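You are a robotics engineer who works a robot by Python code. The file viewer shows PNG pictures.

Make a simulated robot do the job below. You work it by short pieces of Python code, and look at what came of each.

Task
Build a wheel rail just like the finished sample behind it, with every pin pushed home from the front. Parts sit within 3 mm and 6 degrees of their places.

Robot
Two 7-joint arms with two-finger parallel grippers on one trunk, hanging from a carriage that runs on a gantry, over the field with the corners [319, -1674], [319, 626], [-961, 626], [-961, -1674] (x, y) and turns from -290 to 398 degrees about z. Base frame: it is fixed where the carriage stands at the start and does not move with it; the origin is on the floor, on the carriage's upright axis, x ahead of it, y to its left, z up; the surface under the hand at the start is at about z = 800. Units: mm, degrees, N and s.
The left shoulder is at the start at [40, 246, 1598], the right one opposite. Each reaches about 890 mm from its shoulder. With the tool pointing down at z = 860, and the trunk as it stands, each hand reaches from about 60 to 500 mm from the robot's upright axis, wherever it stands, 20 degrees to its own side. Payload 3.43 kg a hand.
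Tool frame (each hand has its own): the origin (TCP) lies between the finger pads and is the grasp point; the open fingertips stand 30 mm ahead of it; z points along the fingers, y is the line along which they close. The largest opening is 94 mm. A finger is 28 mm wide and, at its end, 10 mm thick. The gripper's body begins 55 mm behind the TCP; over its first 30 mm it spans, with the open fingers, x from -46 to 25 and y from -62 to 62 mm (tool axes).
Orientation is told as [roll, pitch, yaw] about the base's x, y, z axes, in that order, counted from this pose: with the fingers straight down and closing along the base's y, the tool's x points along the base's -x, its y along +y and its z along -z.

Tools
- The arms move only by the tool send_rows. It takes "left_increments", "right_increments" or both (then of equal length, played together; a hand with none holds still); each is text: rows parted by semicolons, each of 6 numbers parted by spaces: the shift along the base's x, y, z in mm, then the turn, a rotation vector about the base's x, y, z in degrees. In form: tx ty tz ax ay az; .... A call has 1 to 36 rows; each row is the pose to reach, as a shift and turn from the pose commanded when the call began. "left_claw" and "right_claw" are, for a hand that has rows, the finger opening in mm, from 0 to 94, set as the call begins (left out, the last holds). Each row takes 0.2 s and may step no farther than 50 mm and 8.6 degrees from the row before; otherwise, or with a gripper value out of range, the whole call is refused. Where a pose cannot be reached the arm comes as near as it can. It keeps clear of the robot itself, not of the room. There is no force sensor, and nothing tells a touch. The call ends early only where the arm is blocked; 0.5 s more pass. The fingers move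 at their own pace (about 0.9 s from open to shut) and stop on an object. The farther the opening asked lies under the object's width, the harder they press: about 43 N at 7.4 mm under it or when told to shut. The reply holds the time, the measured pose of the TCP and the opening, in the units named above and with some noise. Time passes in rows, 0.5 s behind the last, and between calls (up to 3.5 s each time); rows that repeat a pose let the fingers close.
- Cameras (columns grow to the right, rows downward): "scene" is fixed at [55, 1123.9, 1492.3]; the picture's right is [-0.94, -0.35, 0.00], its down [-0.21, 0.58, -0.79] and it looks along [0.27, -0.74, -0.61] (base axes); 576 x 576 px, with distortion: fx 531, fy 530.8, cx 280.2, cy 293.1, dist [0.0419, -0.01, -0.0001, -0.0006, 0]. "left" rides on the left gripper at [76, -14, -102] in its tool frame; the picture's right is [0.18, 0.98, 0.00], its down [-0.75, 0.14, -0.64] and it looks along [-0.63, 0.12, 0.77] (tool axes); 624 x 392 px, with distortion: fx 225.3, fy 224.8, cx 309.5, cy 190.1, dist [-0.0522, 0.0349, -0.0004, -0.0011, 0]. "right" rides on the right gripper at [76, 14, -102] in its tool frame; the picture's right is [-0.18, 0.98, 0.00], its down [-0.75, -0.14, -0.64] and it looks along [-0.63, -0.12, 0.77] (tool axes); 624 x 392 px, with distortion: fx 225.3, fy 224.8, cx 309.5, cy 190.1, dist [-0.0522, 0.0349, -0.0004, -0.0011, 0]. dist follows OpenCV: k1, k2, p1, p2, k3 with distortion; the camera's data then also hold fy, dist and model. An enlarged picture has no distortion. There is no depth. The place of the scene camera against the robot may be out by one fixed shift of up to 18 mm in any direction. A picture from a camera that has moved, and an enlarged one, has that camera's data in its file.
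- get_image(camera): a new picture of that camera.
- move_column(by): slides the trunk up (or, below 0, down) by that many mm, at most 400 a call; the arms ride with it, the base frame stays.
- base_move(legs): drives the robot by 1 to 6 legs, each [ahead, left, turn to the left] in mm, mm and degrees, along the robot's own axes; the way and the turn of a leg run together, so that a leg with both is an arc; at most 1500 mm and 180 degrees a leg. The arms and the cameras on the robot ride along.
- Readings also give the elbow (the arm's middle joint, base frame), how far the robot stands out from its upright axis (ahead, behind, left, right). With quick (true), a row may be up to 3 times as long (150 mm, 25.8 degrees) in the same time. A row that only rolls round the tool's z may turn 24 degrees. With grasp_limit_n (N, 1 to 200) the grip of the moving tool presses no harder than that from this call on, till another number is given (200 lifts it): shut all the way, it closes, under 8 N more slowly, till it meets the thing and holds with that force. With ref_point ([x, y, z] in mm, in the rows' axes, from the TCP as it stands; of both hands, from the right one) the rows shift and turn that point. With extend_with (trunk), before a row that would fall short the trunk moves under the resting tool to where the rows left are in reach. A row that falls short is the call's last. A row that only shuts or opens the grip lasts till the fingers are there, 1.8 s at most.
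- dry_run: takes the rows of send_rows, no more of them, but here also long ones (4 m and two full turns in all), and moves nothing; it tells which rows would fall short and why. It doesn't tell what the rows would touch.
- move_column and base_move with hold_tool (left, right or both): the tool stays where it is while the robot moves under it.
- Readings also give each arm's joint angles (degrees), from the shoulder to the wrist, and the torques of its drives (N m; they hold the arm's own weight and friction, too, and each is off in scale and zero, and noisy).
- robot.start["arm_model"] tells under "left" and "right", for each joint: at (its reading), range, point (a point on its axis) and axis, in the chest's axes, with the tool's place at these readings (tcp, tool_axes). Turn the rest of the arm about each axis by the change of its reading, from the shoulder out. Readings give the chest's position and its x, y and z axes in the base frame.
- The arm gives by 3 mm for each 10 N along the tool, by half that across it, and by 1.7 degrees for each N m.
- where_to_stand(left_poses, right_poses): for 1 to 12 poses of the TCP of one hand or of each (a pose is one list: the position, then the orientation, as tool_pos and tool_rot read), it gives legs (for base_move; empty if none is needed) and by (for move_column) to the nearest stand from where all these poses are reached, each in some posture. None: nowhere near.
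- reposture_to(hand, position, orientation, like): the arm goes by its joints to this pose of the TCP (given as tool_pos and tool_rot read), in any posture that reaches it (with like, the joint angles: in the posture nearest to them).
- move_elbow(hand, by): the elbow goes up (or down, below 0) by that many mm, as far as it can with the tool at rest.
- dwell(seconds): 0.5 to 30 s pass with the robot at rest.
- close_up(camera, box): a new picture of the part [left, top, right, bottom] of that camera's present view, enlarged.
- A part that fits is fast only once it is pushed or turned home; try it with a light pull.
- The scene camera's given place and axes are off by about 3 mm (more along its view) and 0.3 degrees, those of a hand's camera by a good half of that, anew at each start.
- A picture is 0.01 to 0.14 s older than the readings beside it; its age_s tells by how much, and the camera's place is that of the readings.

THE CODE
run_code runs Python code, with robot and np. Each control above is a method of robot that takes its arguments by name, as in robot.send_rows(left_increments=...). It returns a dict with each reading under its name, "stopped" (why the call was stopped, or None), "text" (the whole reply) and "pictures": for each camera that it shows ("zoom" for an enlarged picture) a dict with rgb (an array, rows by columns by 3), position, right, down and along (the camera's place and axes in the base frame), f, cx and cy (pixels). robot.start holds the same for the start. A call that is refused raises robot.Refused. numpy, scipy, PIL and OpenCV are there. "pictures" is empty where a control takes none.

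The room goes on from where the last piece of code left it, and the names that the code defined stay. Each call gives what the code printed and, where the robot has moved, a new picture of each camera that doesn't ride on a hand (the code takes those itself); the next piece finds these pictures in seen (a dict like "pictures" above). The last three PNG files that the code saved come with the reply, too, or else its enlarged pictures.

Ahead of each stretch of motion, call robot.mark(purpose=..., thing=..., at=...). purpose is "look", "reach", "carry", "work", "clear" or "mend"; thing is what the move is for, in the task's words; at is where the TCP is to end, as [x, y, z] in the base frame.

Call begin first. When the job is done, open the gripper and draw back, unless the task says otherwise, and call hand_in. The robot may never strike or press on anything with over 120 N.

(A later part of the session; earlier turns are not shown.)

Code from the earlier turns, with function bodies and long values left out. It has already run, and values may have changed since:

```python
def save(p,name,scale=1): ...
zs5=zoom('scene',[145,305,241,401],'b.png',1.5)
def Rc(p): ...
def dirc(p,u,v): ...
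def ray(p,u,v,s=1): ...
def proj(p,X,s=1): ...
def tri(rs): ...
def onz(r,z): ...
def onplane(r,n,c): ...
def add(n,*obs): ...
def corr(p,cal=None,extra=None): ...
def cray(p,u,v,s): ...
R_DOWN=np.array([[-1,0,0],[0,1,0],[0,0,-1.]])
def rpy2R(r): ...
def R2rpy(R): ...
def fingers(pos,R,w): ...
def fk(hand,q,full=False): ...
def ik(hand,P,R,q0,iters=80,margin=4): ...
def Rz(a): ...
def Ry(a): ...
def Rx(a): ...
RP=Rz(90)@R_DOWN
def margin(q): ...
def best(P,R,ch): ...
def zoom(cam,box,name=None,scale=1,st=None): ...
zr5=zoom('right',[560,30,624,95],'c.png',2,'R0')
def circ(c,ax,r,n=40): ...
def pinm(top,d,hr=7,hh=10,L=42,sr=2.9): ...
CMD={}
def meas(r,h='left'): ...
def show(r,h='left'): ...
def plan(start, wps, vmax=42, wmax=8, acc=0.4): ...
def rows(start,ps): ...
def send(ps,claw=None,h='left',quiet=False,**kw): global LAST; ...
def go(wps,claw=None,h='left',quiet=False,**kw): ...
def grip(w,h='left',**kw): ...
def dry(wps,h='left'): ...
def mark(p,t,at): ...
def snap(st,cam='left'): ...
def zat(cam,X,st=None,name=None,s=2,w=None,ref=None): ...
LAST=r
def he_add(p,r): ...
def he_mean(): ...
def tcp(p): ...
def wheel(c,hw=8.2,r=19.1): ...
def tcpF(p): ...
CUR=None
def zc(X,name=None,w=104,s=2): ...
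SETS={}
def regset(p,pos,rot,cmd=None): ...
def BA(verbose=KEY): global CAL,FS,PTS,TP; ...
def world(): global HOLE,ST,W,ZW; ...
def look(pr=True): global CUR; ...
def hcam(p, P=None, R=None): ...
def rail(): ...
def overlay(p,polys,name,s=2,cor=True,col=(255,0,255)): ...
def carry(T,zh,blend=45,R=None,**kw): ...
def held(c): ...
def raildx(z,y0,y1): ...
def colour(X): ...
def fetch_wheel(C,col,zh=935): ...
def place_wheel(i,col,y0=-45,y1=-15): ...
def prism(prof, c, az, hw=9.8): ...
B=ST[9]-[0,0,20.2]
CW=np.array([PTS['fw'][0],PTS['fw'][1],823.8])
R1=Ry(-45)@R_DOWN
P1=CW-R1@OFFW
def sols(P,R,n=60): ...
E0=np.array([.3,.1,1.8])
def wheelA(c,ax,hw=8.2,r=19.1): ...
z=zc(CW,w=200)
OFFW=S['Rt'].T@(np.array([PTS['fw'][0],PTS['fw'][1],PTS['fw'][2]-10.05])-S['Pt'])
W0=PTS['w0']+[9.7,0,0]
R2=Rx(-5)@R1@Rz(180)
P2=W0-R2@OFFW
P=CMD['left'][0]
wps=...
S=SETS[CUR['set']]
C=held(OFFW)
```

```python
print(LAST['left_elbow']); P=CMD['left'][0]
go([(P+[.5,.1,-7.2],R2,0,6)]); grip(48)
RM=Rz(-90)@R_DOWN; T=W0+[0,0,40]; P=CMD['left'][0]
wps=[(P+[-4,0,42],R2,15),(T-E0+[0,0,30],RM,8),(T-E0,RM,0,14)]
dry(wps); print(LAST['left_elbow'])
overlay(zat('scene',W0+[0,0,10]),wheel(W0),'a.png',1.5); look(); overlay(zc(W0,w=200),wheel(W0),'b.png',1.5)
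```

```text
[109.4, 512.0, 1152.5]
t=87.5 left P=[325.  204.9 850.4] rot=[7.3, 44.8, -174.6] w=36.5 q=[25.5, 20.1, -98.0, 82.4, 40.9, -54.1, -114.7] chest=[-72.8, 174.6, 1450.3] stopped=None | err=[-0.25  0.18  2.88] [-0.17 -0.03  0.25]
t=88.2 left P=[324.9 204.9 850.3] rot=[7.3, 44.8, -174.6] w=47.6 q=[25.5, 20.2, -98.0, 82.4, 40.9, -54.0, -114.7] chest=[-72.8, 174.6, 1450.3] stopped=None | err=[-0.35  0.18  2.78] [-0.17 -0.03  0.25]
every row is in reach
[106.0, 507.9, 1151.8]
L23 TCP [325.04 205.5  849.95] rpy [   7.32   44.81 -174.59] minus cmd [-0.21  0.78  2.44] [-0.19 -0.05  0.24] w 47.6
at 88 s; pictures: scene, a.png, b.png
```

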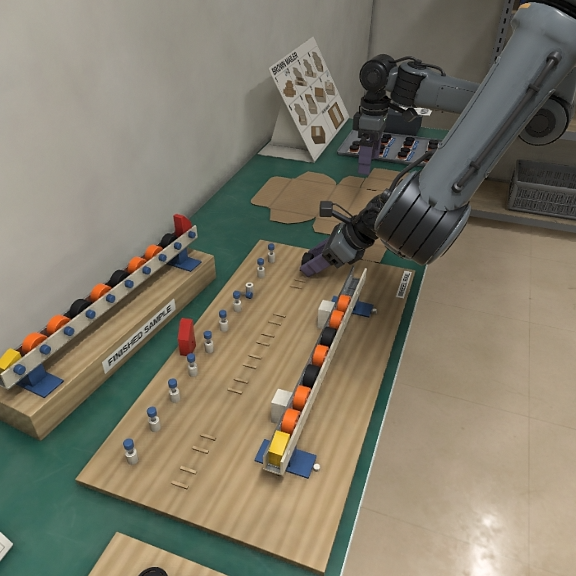

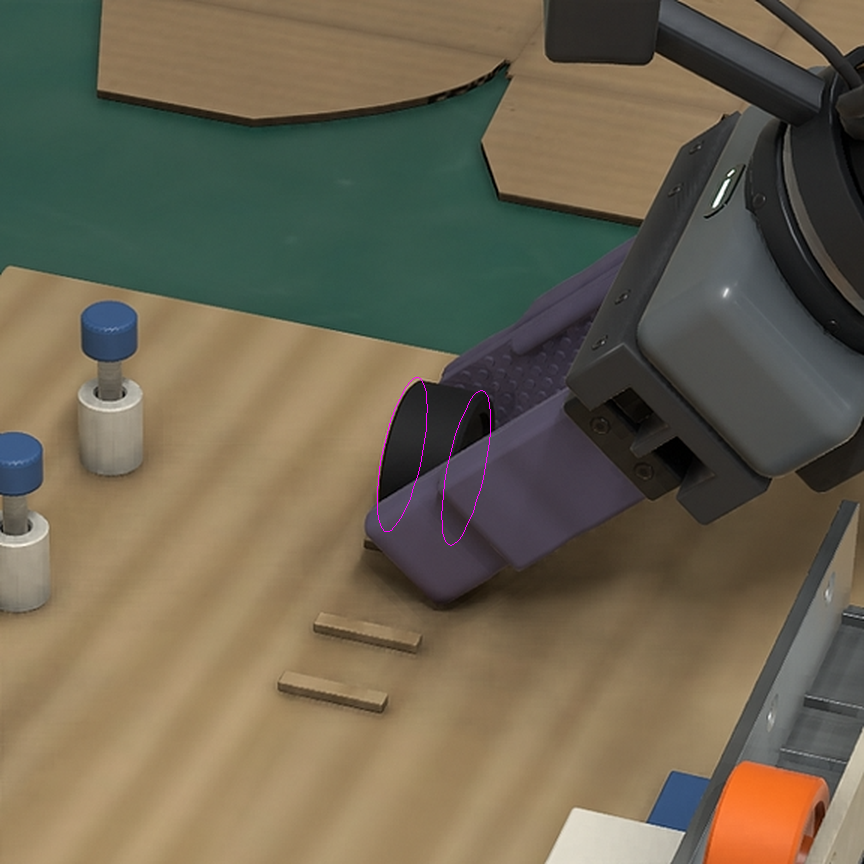

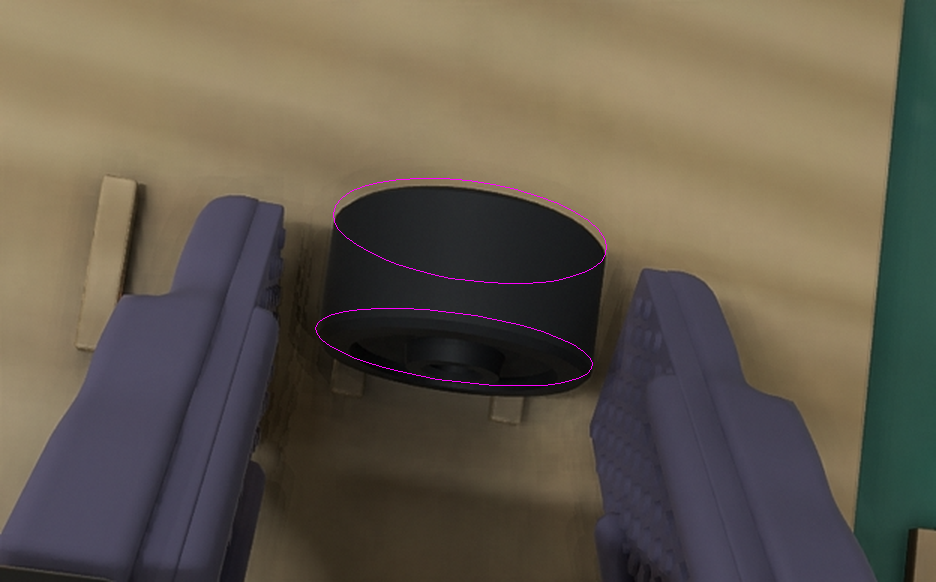

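```python
W0=W0-[.7,0,0]; T=W0+[0,0,40]; P=CMD['left'][0]; mark('reach','black wheel',T)
go([(P+[-4,0,50],R2,15),(T-E0+[0,0,34],RM,8),(T-E0,RM,0,14)]); look()
overlay(zat('scene',W0+[0,0,10]),wheel(W0),'a.png',1.5); overlay(zc(W0,w=160),wheel(W0),'b.png',1.5)
```

```text
t=92.2 left P=[348.8 203.2 874.7] rot=[-0.1, 0.1, -90.0] w=47.6 q=[7.6, -8.6, -32.4, 74.7, 37.1, -84.7, -93.8] chest=[-72.7, 174.6, 1450.3] stopped=None | err=[ 0.65 -0.07  2.42] [0.1 0.1 0. ]
L24 TCP [348.49 204.37 875.42] rpy [ -0.11   0.09 -90.04] minus cmd [0.34 1.1  3.14] [ 0.09  0.11 -0.04] w 47.6
at 92 s; pictures: scene, a.png, b.png
```

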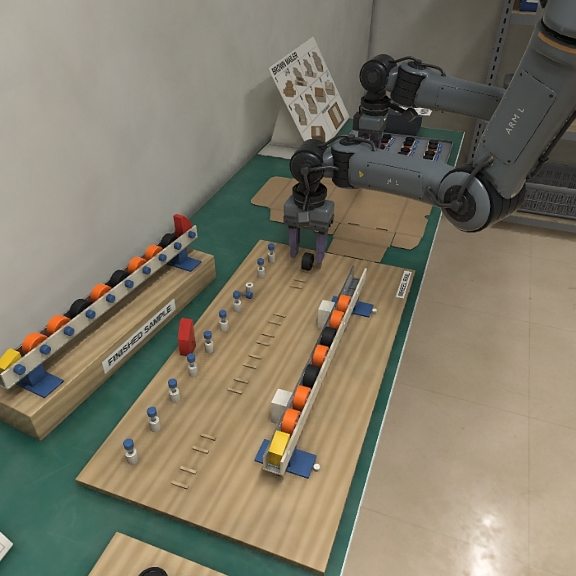

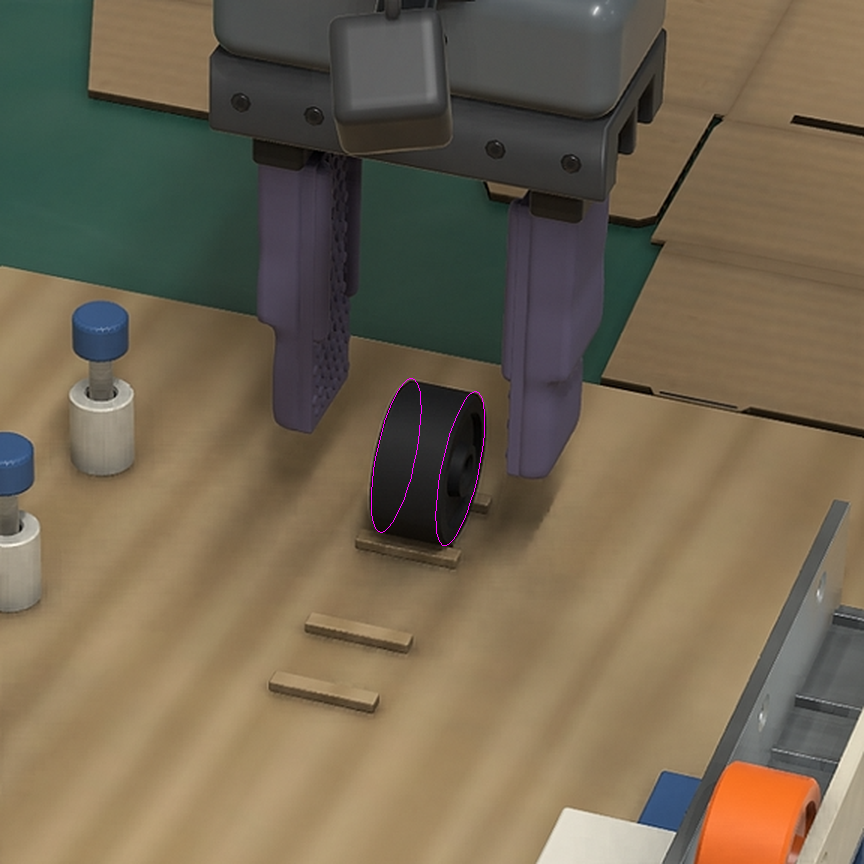

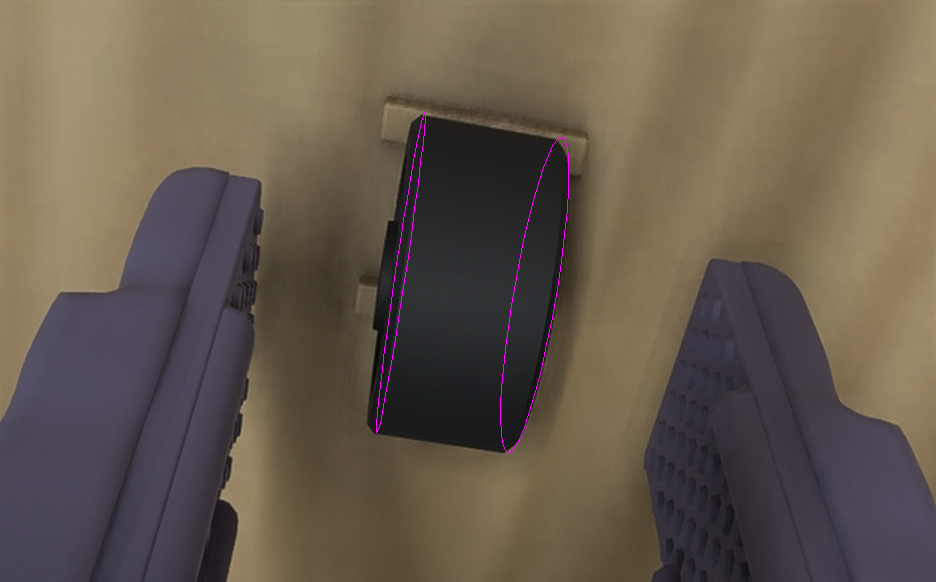

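```python
def place_wheel(i,col,y0=-45,y1=-15,R=RP):
    T=ST[i]+[0,0,40.0]; mark('carry',col+' wheel',T); P=CMD['left'][0]; H=ST[i]+[0,0,59]-[.5,.3,2]
    go([([P[0],P[1],961],None,45),([H[0],H[1],961],R,16),(H+[0,0,15],R,0,20),(H,R,0,11)],quiet=True); look()
    z=zc(ST[i]+[0,(y0+y1)/2.4,8],w=160); dx,dd=raildx(z,ST[i][1]+y0,ST[i][1]+y1)
    Ex=SETS[CUR['set']]['P']-CMD['left'][0]-[dx,0,0]; Ex[0]=np.clip(.5+.9*(Ex[0]-.5),-1.8,1.8); Ex[1]=(Ex[1]+1)/3; Ex[2]=2.0; print(dx,dd,Ex)
    overlay(z,rail(),'c.png',1.3)
    if abs(LAST['left_width']-17.5)>1.2: raise RuntimeError('lost')
    go([([T[0]-Ex[0],T[1]-Ex[1],CMD['left'][0][2]-1.5],R,1,5),(T-Ex,R,0,10)])
    if LAST['left_tool_pos'][2]-T[2]>3: raise RuntimeError('held up')
    mark('clear',col+' wheel',T); grip(36,quiet=True)
grip(0,grasp_limit_n=25); place_wheel(1,'black',15,45,RM)
overlay(zat('scene',ST[1]+[0,0,15]),wheel(ST[1]),'a.png',1.3)
# red block, from the scene picture
zb=PTS['rb1'][2]; cs=[onz(cray(zs5,316,451,1.5),zb),PTS['rb1']]+[onz(ray(corr(zr5),u,v,2),zb) for u,v in [(835,494),(1187,251)]]; print(cs)
RC=np.mean(cs,0); d=(cs[0]+cs[3]-cs[1]-cs[2])/2; ra=np.degrees(np.arctan2(d[1],d[0])); print(RC,ra,np.linalg.norm(d))
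RPF=[(-14.8,0),(-14.8,64.3),(-5.4,64.3),(14.8,40.4),(14.8,0)]
overlay(zat('scene',RC+[0,0,30]),prism(RPF,RC,ra),'b.png',2)
```

```text
t=93.9 left P=[348.4 203.4 875. ] rot=[-0.1, 0.1, -90.0] w=17.5 q=[7.7, -8.6, -32.4, 74.6, 37.0, -84.7, -93.7] chest=[-72.8, 174.6, 1450.3] stopped=None | err=[0.25 0.13 2.72] [0.1 0.1 0. ]
L25 TCP [224.56 323.84 931.33] rpy [ -0.13   0.12 -90.02] minus cmd [1.03 1.09 1.73] [ 0.12  0.13 -0.02] w 17.5
-0.20000000000000995 [-0.25, -0.0, 0.1, 0.1] [1.15 0.7  2.  ]
t=97.4 left P=[223.9 322.9 912.8] rot=[-0.1, 0.1, -90.0] w=17.5 q=[-12.1, 12.8, -35.9, 109.5, 50.7, -93.7, -103.1] chest=[-72.8, 174.7, 1450.4] stopped=None | err=[1.02 0.55 2.2 ] [0.1 0.1 0. ]
[array([478.27, 542.86, 814.01]), array([463.14, 511.09, 814.01]), array([482.37, 514.18, 814.01]), array([458.44, 540.13, 814.01])]
[470.56 527.06 814.01] 98.66151596967177 29.191774002647474
at 98 s; pictures: scene, c.png, a.png, b.png
```

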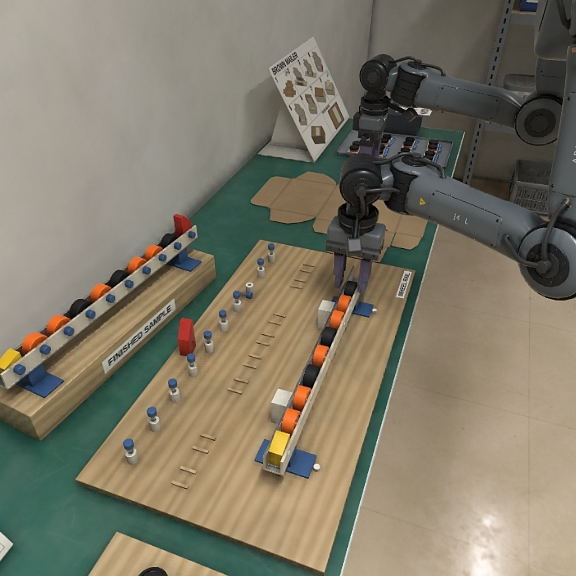

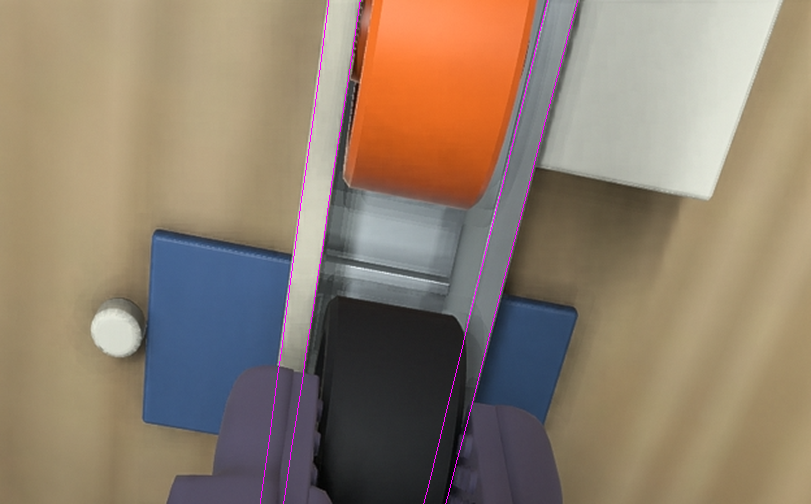

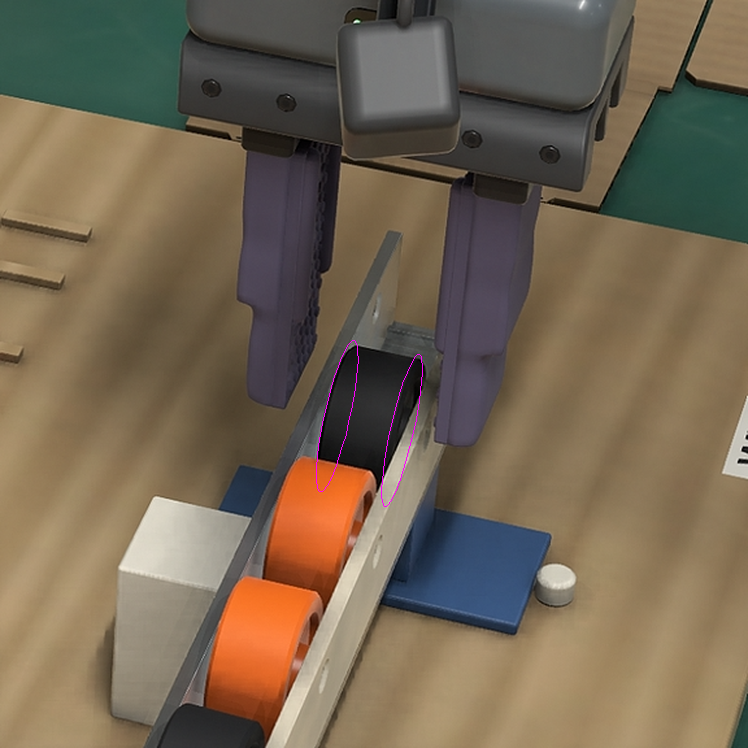

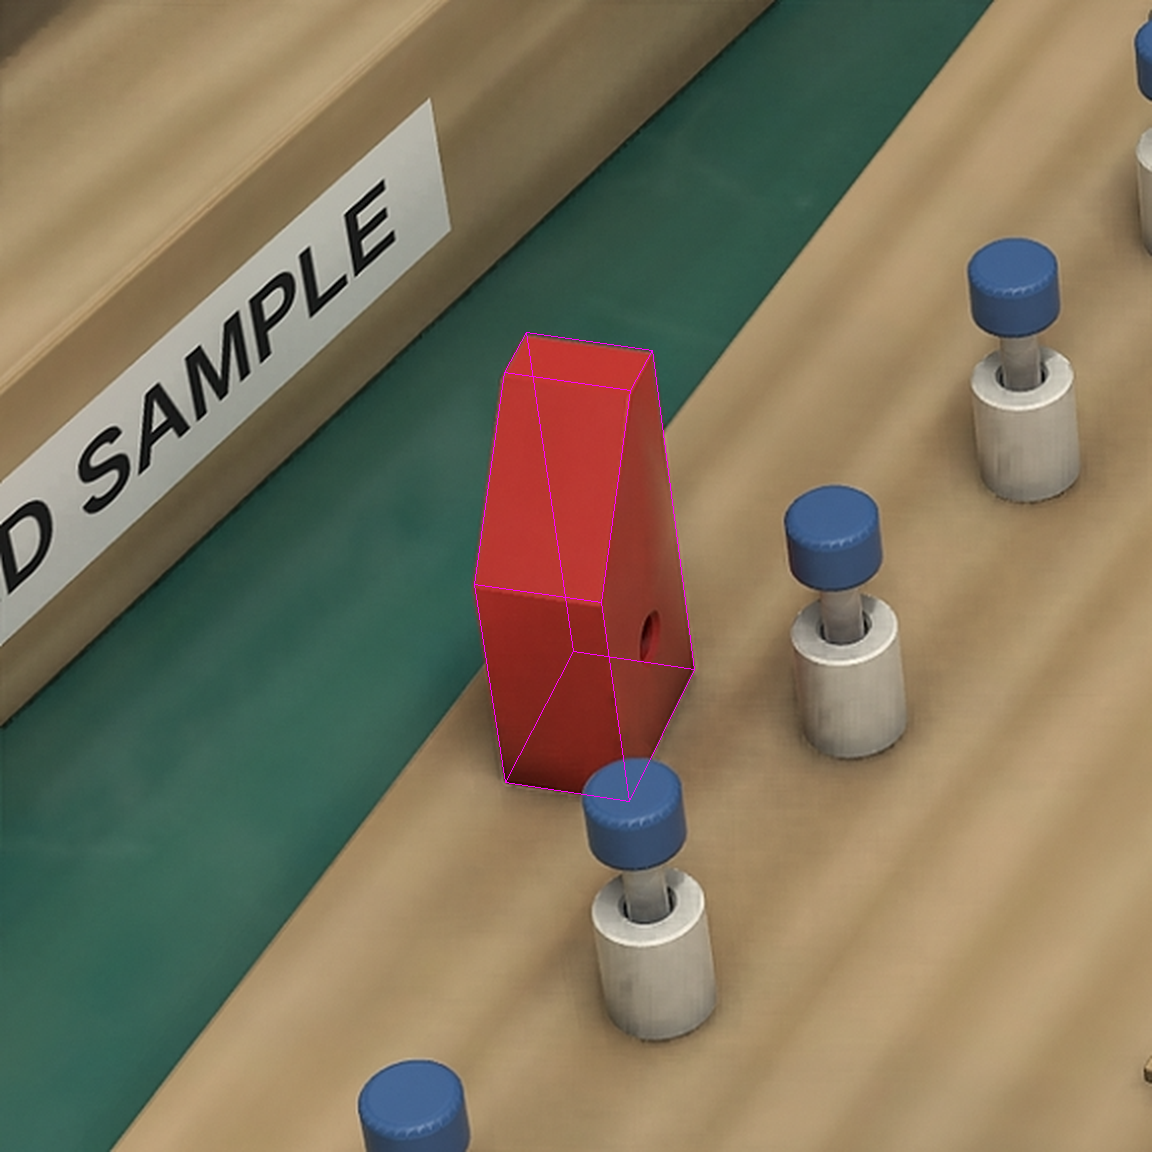

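```python
RR=Rz(ra-180)@R_DOWN; T=np.array([RC[0],RC[1],889.]); E0=np.array([.4,.3,2.0]); mark('reach','red stop block',T); P=CMD['left'][0]
go([([P[0],P[1],944],None,12),([T[0],T[1],940],RR,28),(T-E0+[0,0,20],RR,5),(T-E0,RR,0,14)],claw=34); look()
z=zc(RC+[0,0,45],w=180); overlay(z,prism(RPF,RC,ra),'a.png',2)
zz=zat('scene',RC+[0,0,30]); overlay(zz,prism(RPF,RC,ra),'b.png',1.5)
```

```text
t=101.1 left P=[470.3 526.  889.9] rot=[-0.1, -0.2, -81.6] w=33.7 q=[26.0, -0.2, 11.9, 57.1, 35.0, -81.0, -126.9] chest=[-70.9, 173.8, 1451.1] stopped=None | err=[ 0.14 -0.76  2.9 ] [-0.21  0.07 -0.26]
L26 TCP [470.46 526.65 890.54] rpy [ -0.07  -0.18 -81.57] minus cmd [ 0.31 -0.11  3.54] [-0.19  0.04 -0.23] w 33.7
at 101 s; pictures: scene, a.png, b.png
```

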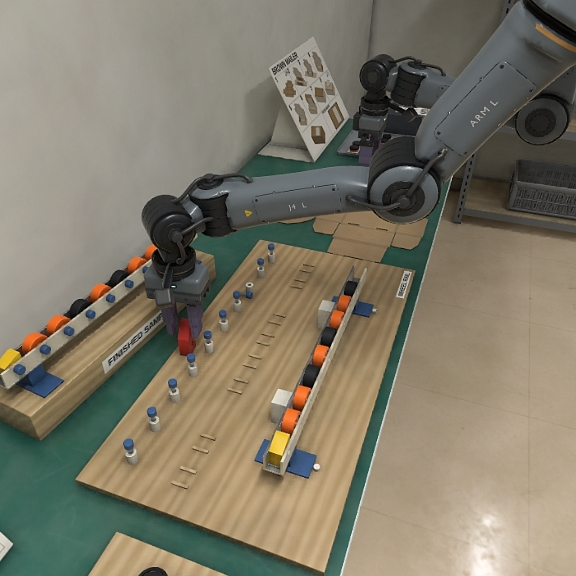

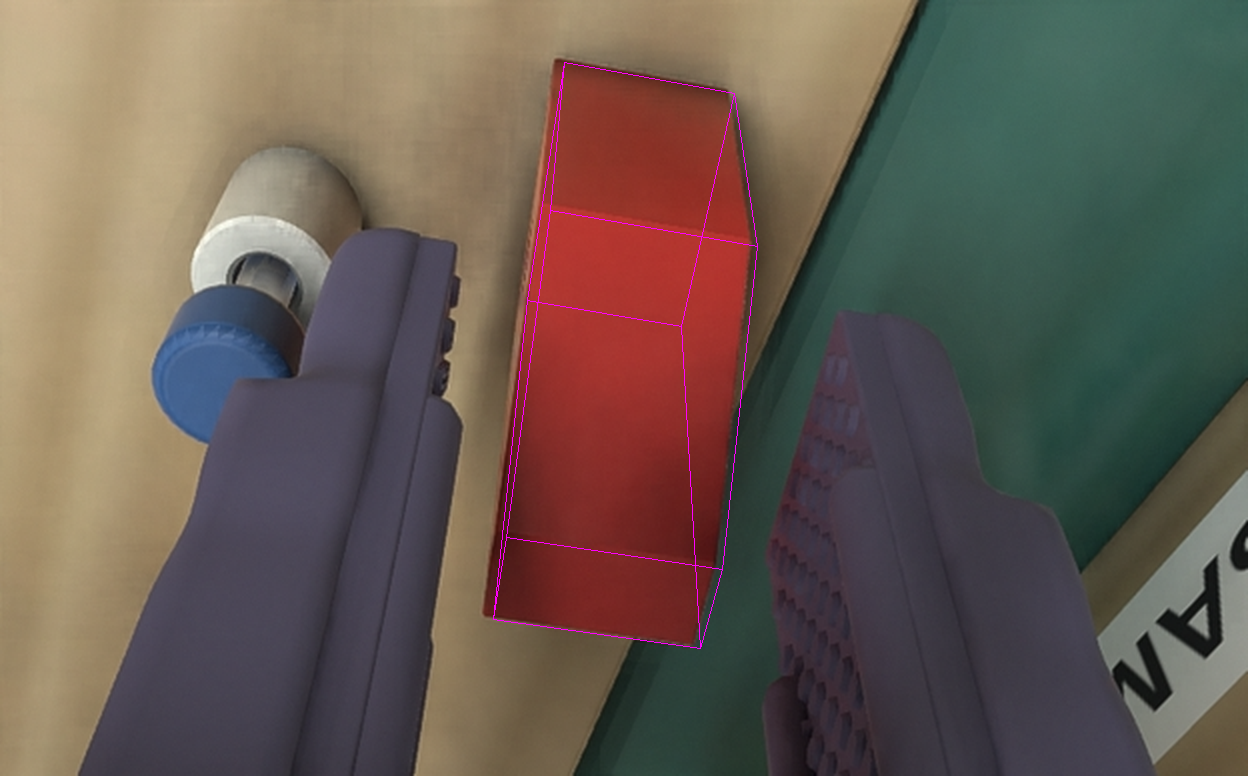

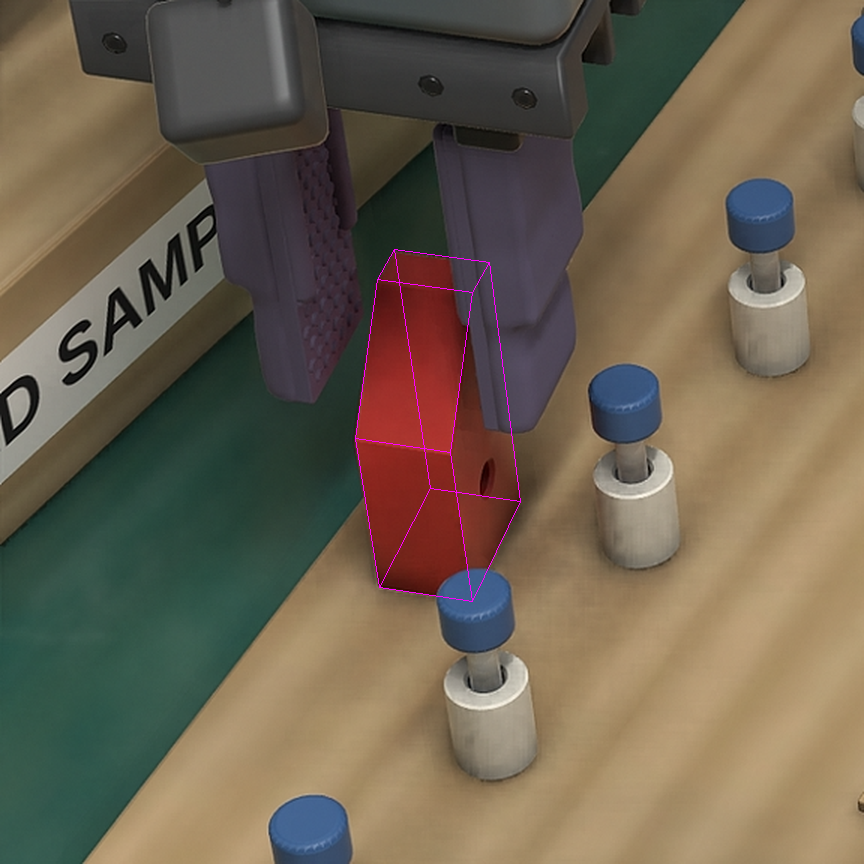

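```python
grip(0,grasp_limit_n=25)
T=np.array([ST[0][0],ST[0][1]+.4,852.4+76]); mark('carry','red stop block',T); P=CMD['left'][0]; H=np.array([T[0]-.8,T[1]-.6,880.7+4+76-2])
wps=[([P[0],P[1],965],None,35),([360,385,978],Rz(0)@R_DOWN,60),([H[0]+8,H[1]+2,978],RP,12),(H+[0,0,9],RP,4,20),(H,RP,0,9)]
dry(wps); go(wps); look()
B=held([.4,0,76])
zr6=zat('scene',B+[0,0,35]); overlay(zr6,prism(RPF,B,-90)+rail(),'a.png',2)
zr7=zc(B+[0,0,20],w=200); overlay(zr7,prism(RPF,B,-90)+rail(),'b.png',2); print(B)
```

```text
t=102.2 left P=[470.4 527.4 890. ] rot=[-0.1, -0.2, -81.6] w=19.0 q=[26.0, -0.1, 11.9, 57.2, 34.9, -81.0, -126.9] chest=[-70.9, 173.9, 1451.1] stopped=None | err=[0.24 0.64 3.  ] [-0.21  0.07 -0.26]
left hand would fall short: row 12, 13, 14, 15, 16, 17, 18, 19, 20, 21, 22, 23, 24, 25, 26, 27, 28 (row 12: the arm would meet the robot's body; short by 10.0 mm and 5.0 degrees; another posture of the arm reaches the last pose; with extend_with the robot looks for a place from which the rows are in reach)
t=105.1 left P=[384.3 416.7 976.6] rot=[0.1, -0.1, -17.6] w=19.0 q=[13.0, 13.6, -27.0, 92.1, 66.8, -109.3, -58.8] chest=[-70.8, 173.9, 1450.9] stopped=None | err=[161.11 141.95  17.9 ] [   0.16   -0.03 -107.6 ]
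time: 105.1
left_tool_pos: [384.3, 416.7, 976.6]
left_tool_rot: [0.1, -0.1, -17.6]
left_width: 19.0
left_joint angles: [13.0, 13.6, -27.0, 92.1, 66.8, -109.3, -58.8]
left_joint torques: [12.99, 0.88, 2.62, 8.31, 0.02, 0.06, -0.05]
left_elbow: [71.0, 486.8, 1132.6]
left hand out of reach, approached as far as the arm can: row 12 (row 12: the arm would meet the robot's body; short by 10.0 mm and 5.0 degrees)
right_tool_pos: [299.6, -129.4, 955.8]
right_tool_rot: [0.1, 0.0, 0.1]
right_width: 93.8
right_joint angles: [-9.3, -2.2, 10.7, 109.9, -2.1, -100.3, -8.8]
right_joint torques: [7.45, 1.16, -0.31, 9.26, 0.19, -0.11, -0.05]
right_elbow: [-52.0, -64.7, 1114.2]
left joints allow a turn about the tool's z of: [190.0, 0.0]
trunk travel left (down, up): [-603.0, 178.0]
robot x, y, heading: [-69.7, 174.6, 0.1]
stands out: [510.0, 94.0, 386.0, 367.0]
chest position: [-70.8, 173.9, 1450.9]
chest axes: [[1.0, 0.0026, 0.0001], [-0.0026, 1.0, 0.0], [-0.0001, 0.0, 1.0]]
Traceback (most recent call last):
  File "code50", line 5, in <module>
    dry(wps); go(wps); look()
              ~~^^^^^
  File "code17", line 42, in go
    def go(wps,claw=None,h='left',quiet=False,**kw): return send(plan(CMD[h],wps),claw,h,quiet,**kw)
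                                                            ~~~~^^^^^^^^^^^^^^^^^^^^^^^^^^^^^^^^^^^^
  File "code17", line 40, in send
    if r['stopped'] or 'short' in r['text']: print(r['text']); raise RuntimeError('stopped')
                                                               ^^^^^^^^^^^^^^^^^^^^^^^^^^^^^
RuntimeError: stopped
at 105 s; pictures: scene
```

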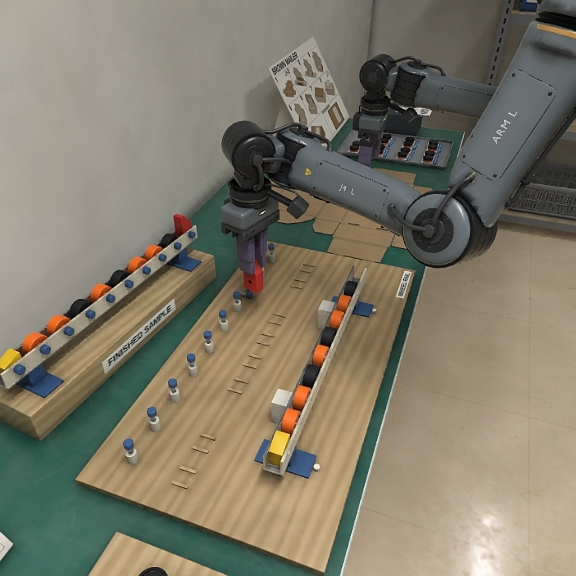

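```python
Pm,Rm=meas(LAST); CMD['left']=(Pm-E0,Rm)
def reach_ok(ps,h='left'):
    t=robot.dry_run(**{h+'_increments':rows(CMD[h],ps[:36])})['text']; return 'every row is in reach' in t,t
def go(wps,claw=None,h='left',quiet=False,**kw):
    ps=plan(CMD[h],wps); ok,t=reach_ok(ps,h)
    if not ok: print(t); raise RuntimeError('not in reach, nothing moved')
    return send(ps,claw,h,quiet,**kw)
for zl in(945,930,915):
    wps=[([372,390,zl],Rz(-12)@R_DOWN,15),([335,320,zl],Rz(60)@R_DOWN,25),([275,283,972],RP,25),([H[0]+2,H[1],974],RP,8)]
    print(zl,len(plan(CMD['left'],wps)),reach_ok(plan(CMD['left'],wps)))
```

```text
945 18 (False, "left hand would fall short: row 4 (row 4: the arm would meet the robot's body; short by 6.0 mm and 8.0 degrees; another posture of the arm reaches the last pose; with extend_with the robot looks for a place from which the rows are in reach)")
930 18 (True, 'every row is in reach')
915 19 (True, 'every row is in reach')
at 105 s; pictures: scene
```

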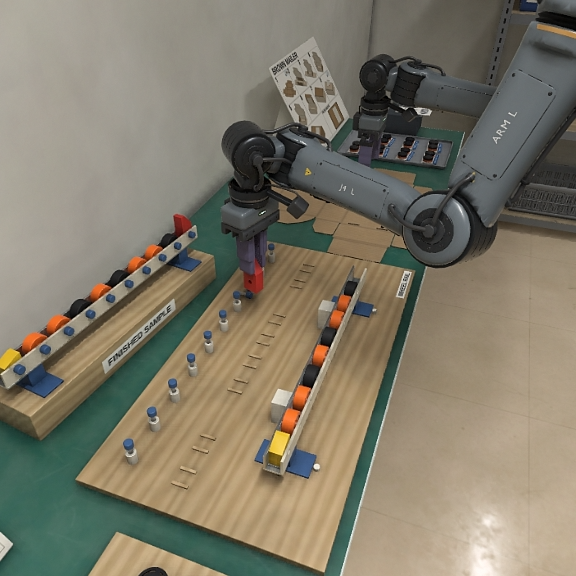

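```python
mark('carry','red stop block',T)
go([([372,390,926],Rz(-12)@R_DOWN,15),([335,320,926],Rz(60)@R_DOWN,25),([275,283,972],RP,25),([H[0]+1,H[1],973],RP,8)]); look()
```

```text
t=109.0 left P=[223.4 275.  975.7] rot=[-0.1, 0.2, 89.8] w=19.0 q=[6.1, 22.6, -60.4, 115.4, 64.3, -108.3, 88.4] chest=[-71.5, 173.5, 1450.7] stopped=None | err=[-0.79  0.25  2.7 ] [-0.2 -0.1 -0.2]
L27 TCP [223.49 275.01 975.15] rpy [-0.03  0.21 89.85] minus cmd [-0.7   0.26  2.15] [-0.21 -0.03 -0.15] w 19.0
at 109 s; pictures: scene
```

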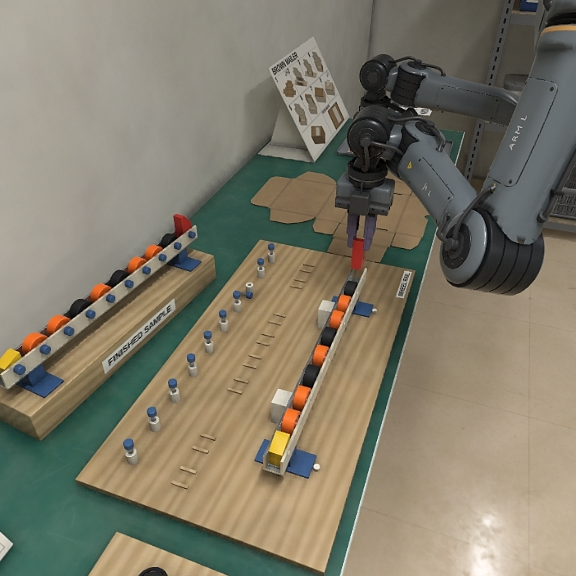

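```python
go([([224.2,275,958.3],RP,0,9)]); look()
B=held([.4,0,76])
zr6=zat('scene',B+[0,0,35]); overlay(zr6,prism(RPF,B,-90)+rail(),'a.png',2)
zr7=zc(B+[0,0,20],w=200); overlay(zr7,prism(RPF,B,-90)+rail(),'b.png',2); print(B,ST[0])
```

```text
t=109.8 left P=[224.8 274.9 961.1] rot=[0.0, 0.2, 89.8] w=19.0 q=[4.0, 20.8, -58.6, 113.0, 65.3, -105.8, 85.2] chest=[-71.5, 173.4, 1450.7] stopped=None | err=[ 0.6 -0.1  2.8] [-0.2  0.  -0.2]
L28 TCP [224.68 275.4  961.26] rpy [-0.03  0.23 89.77] minus cmd [0.48 0.4  2.96] [-0.23 -0.03 -0.23] w 19.0
[224.72 274.69 885.26] [223.99 274.95 872.6 ]
at 110 s; pictures: scene, a.png, b.png
```

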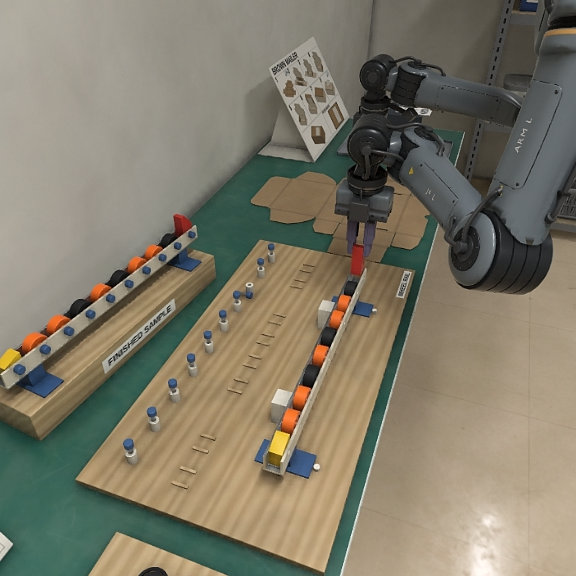

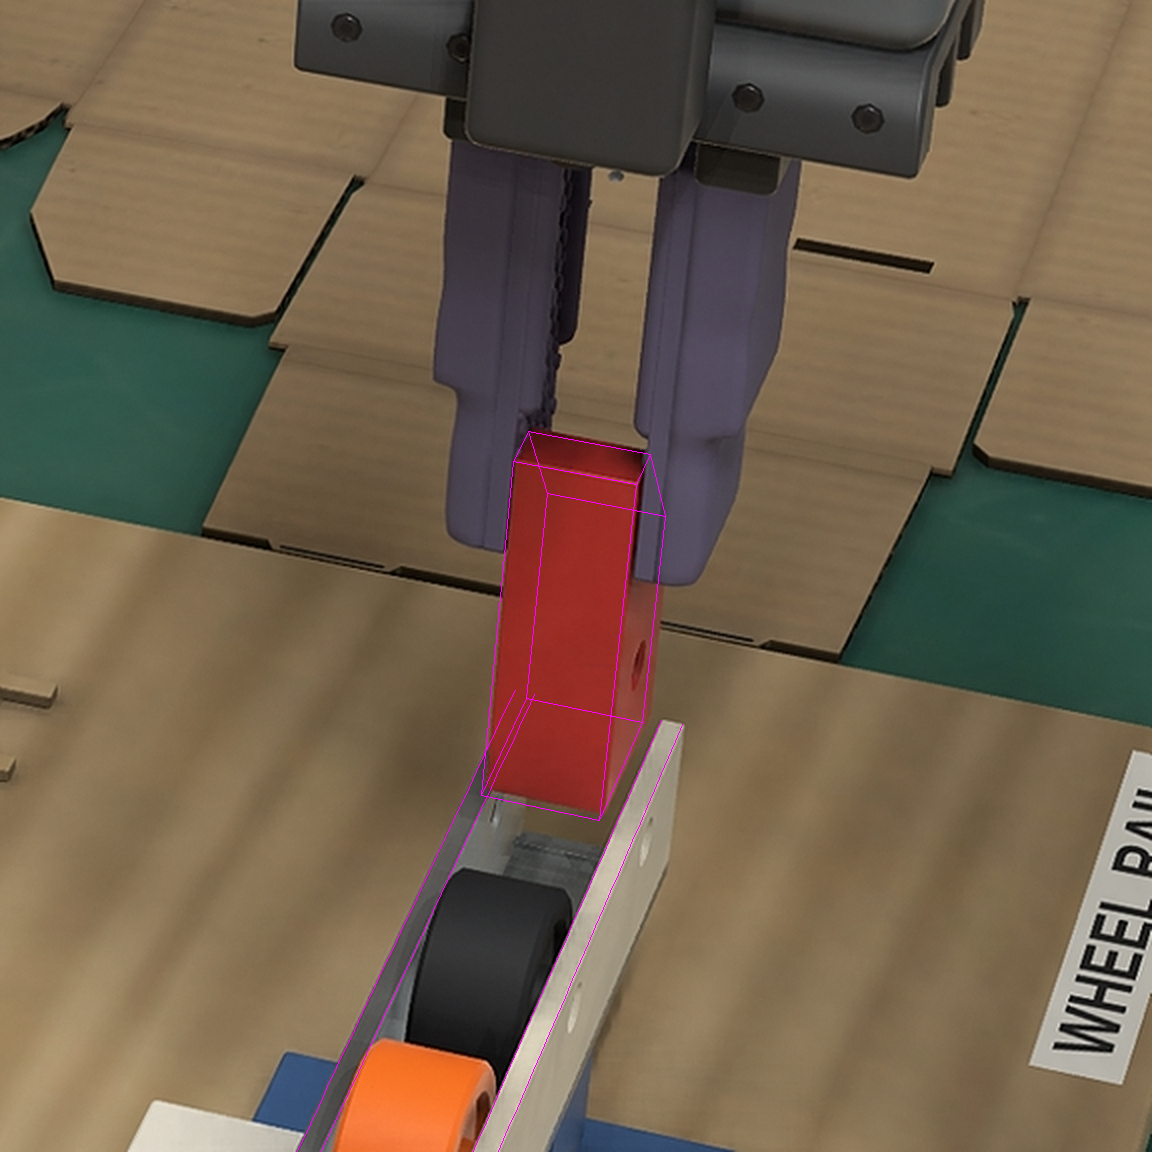

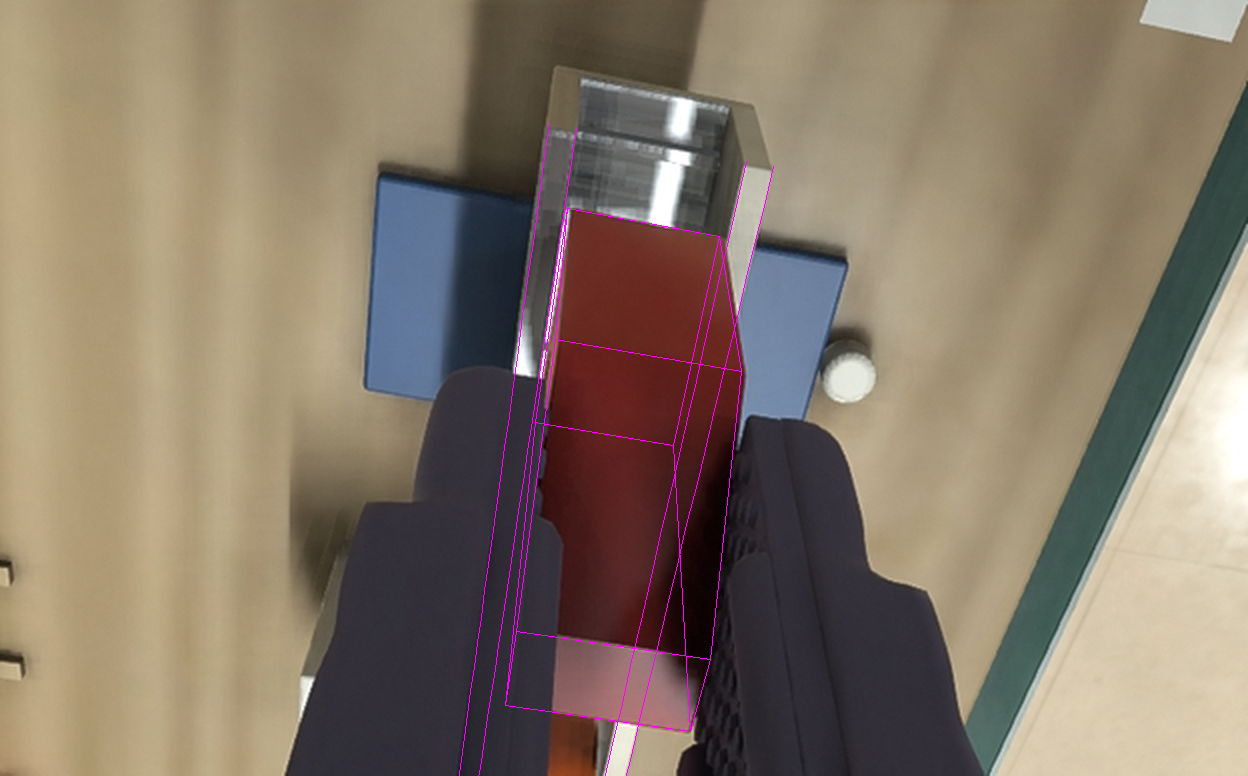

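```python
P=CMD['left'][0]; mark('carry','red stop block',T)
go([(P+[-.7,.3,-1.5],RP,1,4),(P+[-.7,.3,-32.8],RP,0,10)])
if LAST['left_tool_pos'][2]<931:
    mark('clear','red stop block',T); grip(30,quiet=True)
look(); B=ST[0]-[0,0,20.2]
overlay(zat('scene',B+[0,0,35]),prism(RPF,B,-90),'a.png',2)
overlay(zc(B+[0,0,35],w=200),prism(RPF,B,-90)+rail(),'b.png',2)
```

```text
t=111.1 left P=[223.7 275.5 930.1] rot=[-0.2, 0.3, 89.9] w=19.3 q=[-0.9, 16.1, -53.3, 107.8, 66.9, -99.6, 77.7] chest=[-71.3, 173.6, 1450.9] stopped=None | err=[0.2 0.2 4.6] [-0.3 -0.2 -0.1]
L29 TCP [223.82 274.65 927.97] rpy [ 0.03 -0.03 89.9 ] minus cmd [ 0.32 -0.65  2.47] [ 0.03  0.03 -0.1 ] w 30.3
at 112 s; pictures: scene, a.png, b.png
```

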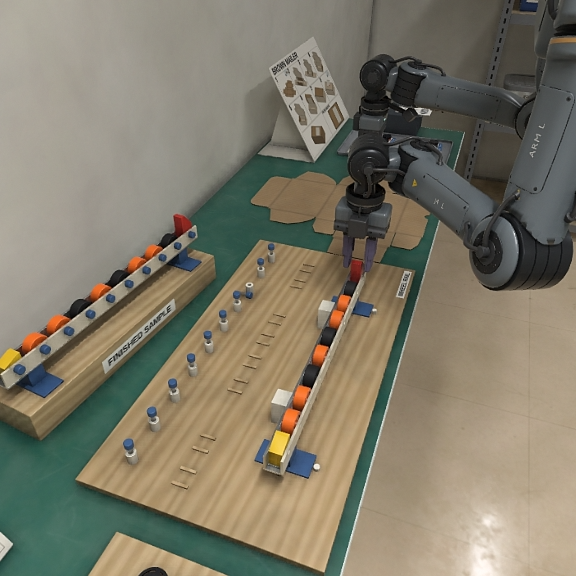

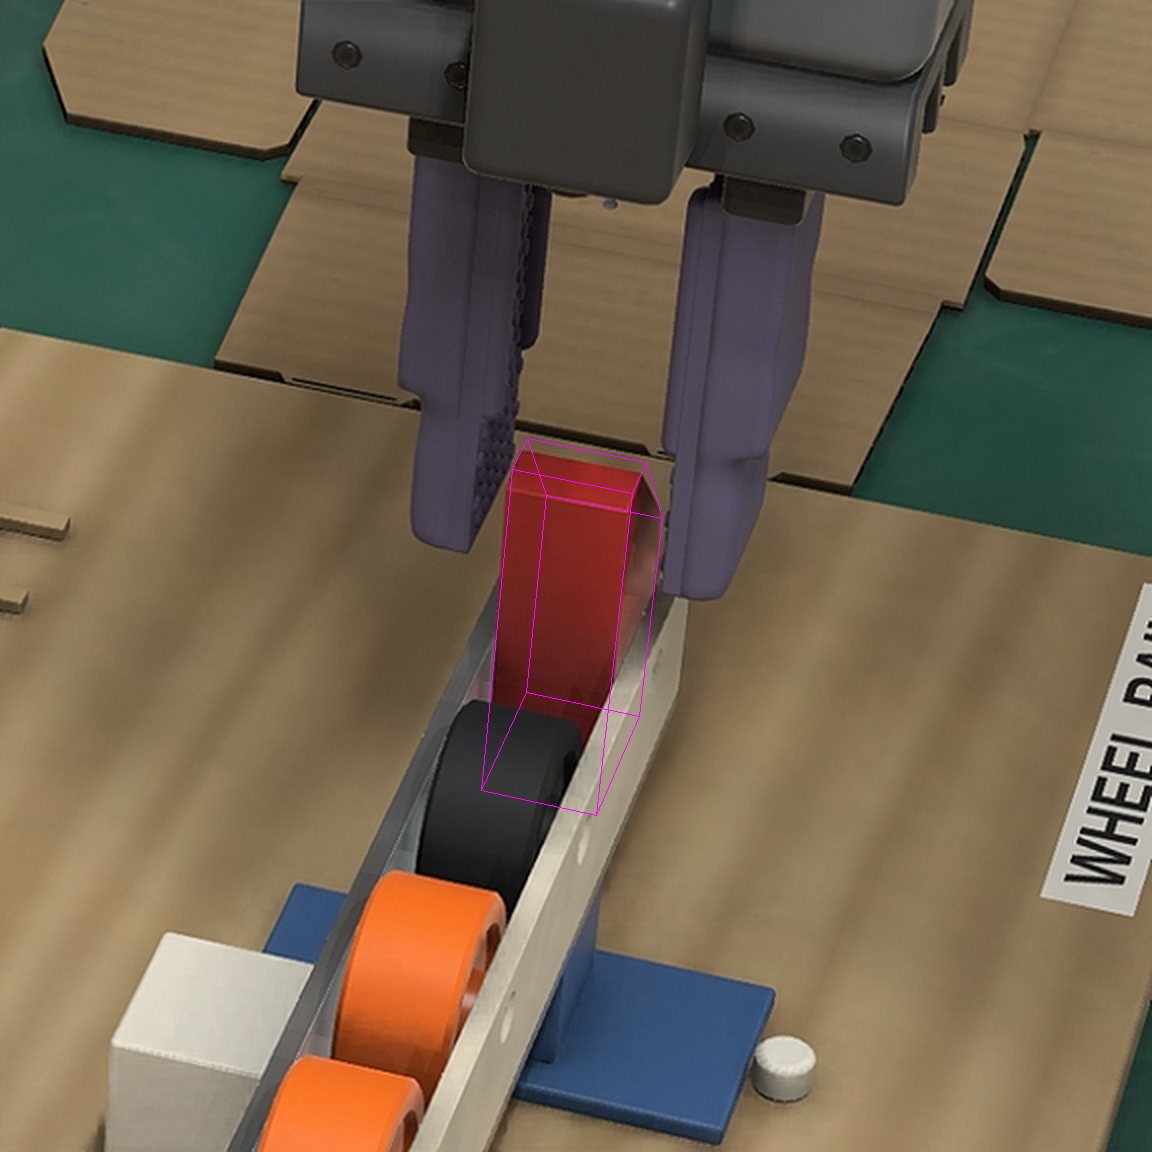

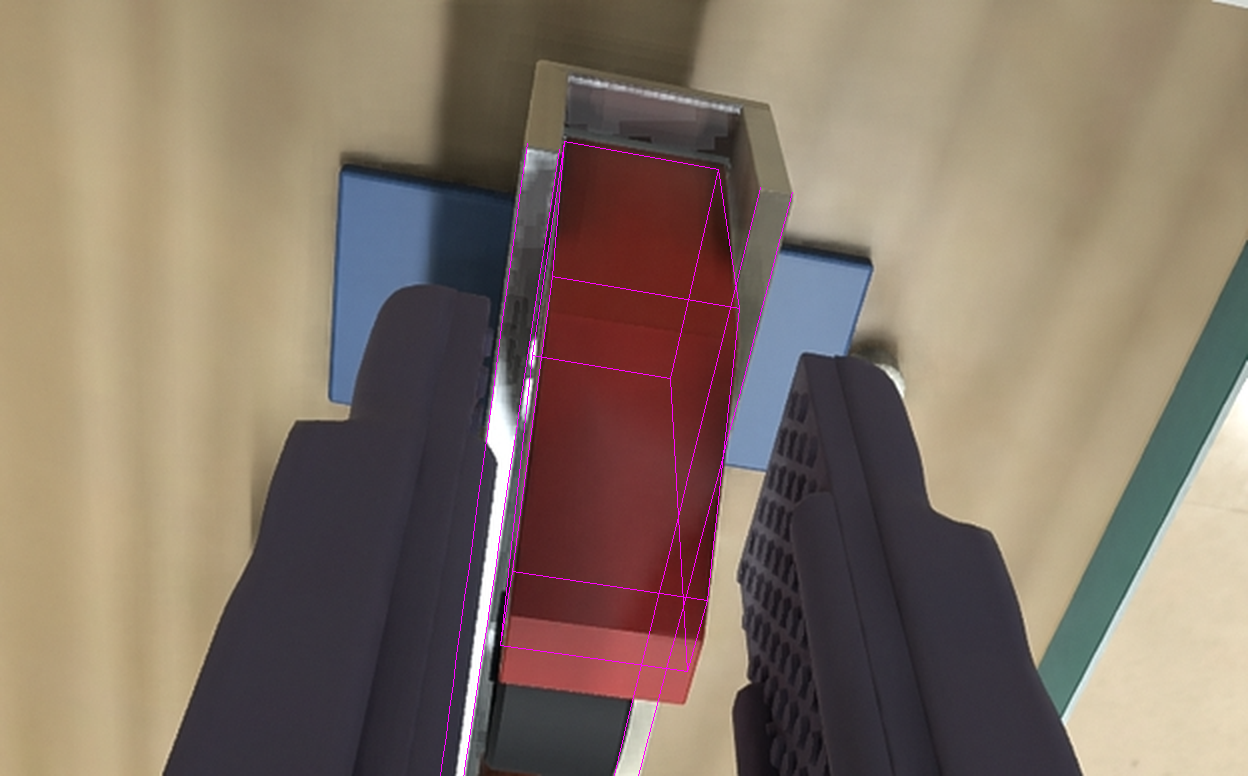

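```python
P=CMD['left'][0]; mark('mend','red stop block',P+[0,1.4,2])
grip(0,grasp_limit_n=15,quiet=True)
go([(P+[0,1.5,0],RP,0,2)]); grip(30,quiet=True)
look()
overlay(zat('scene',B+[0,0,35]),prism(RPF,B,-90),'a.png',2)
overlay(zc(B+[0,0,35],w=200),prism(RPF,B,-90)+rail(),'b.png',2)
```

```text
t=113.6 left P=[222.5 276.7 928.2] rot=[0.2, -0.1, 89.9] w=19.6 q=[-0.7, 16.0, -53.3, 107.2, 66.7, -99.7, 77.8] chest=[-71.6, 173.5, 1450.7] stopped=None | err=[-1.  -0.1  2.7] [ 0.1  0.2 -0.1]
L30 TCP [223.21 276.84 929.14] rpy [ 0.16 -0.07 89.86] minus cmd [-0.29  0.04  3.64] [ 0.07  0.16 -0.14] w 29.5
at 114 s; pictures: scene, a.png, b.png
```

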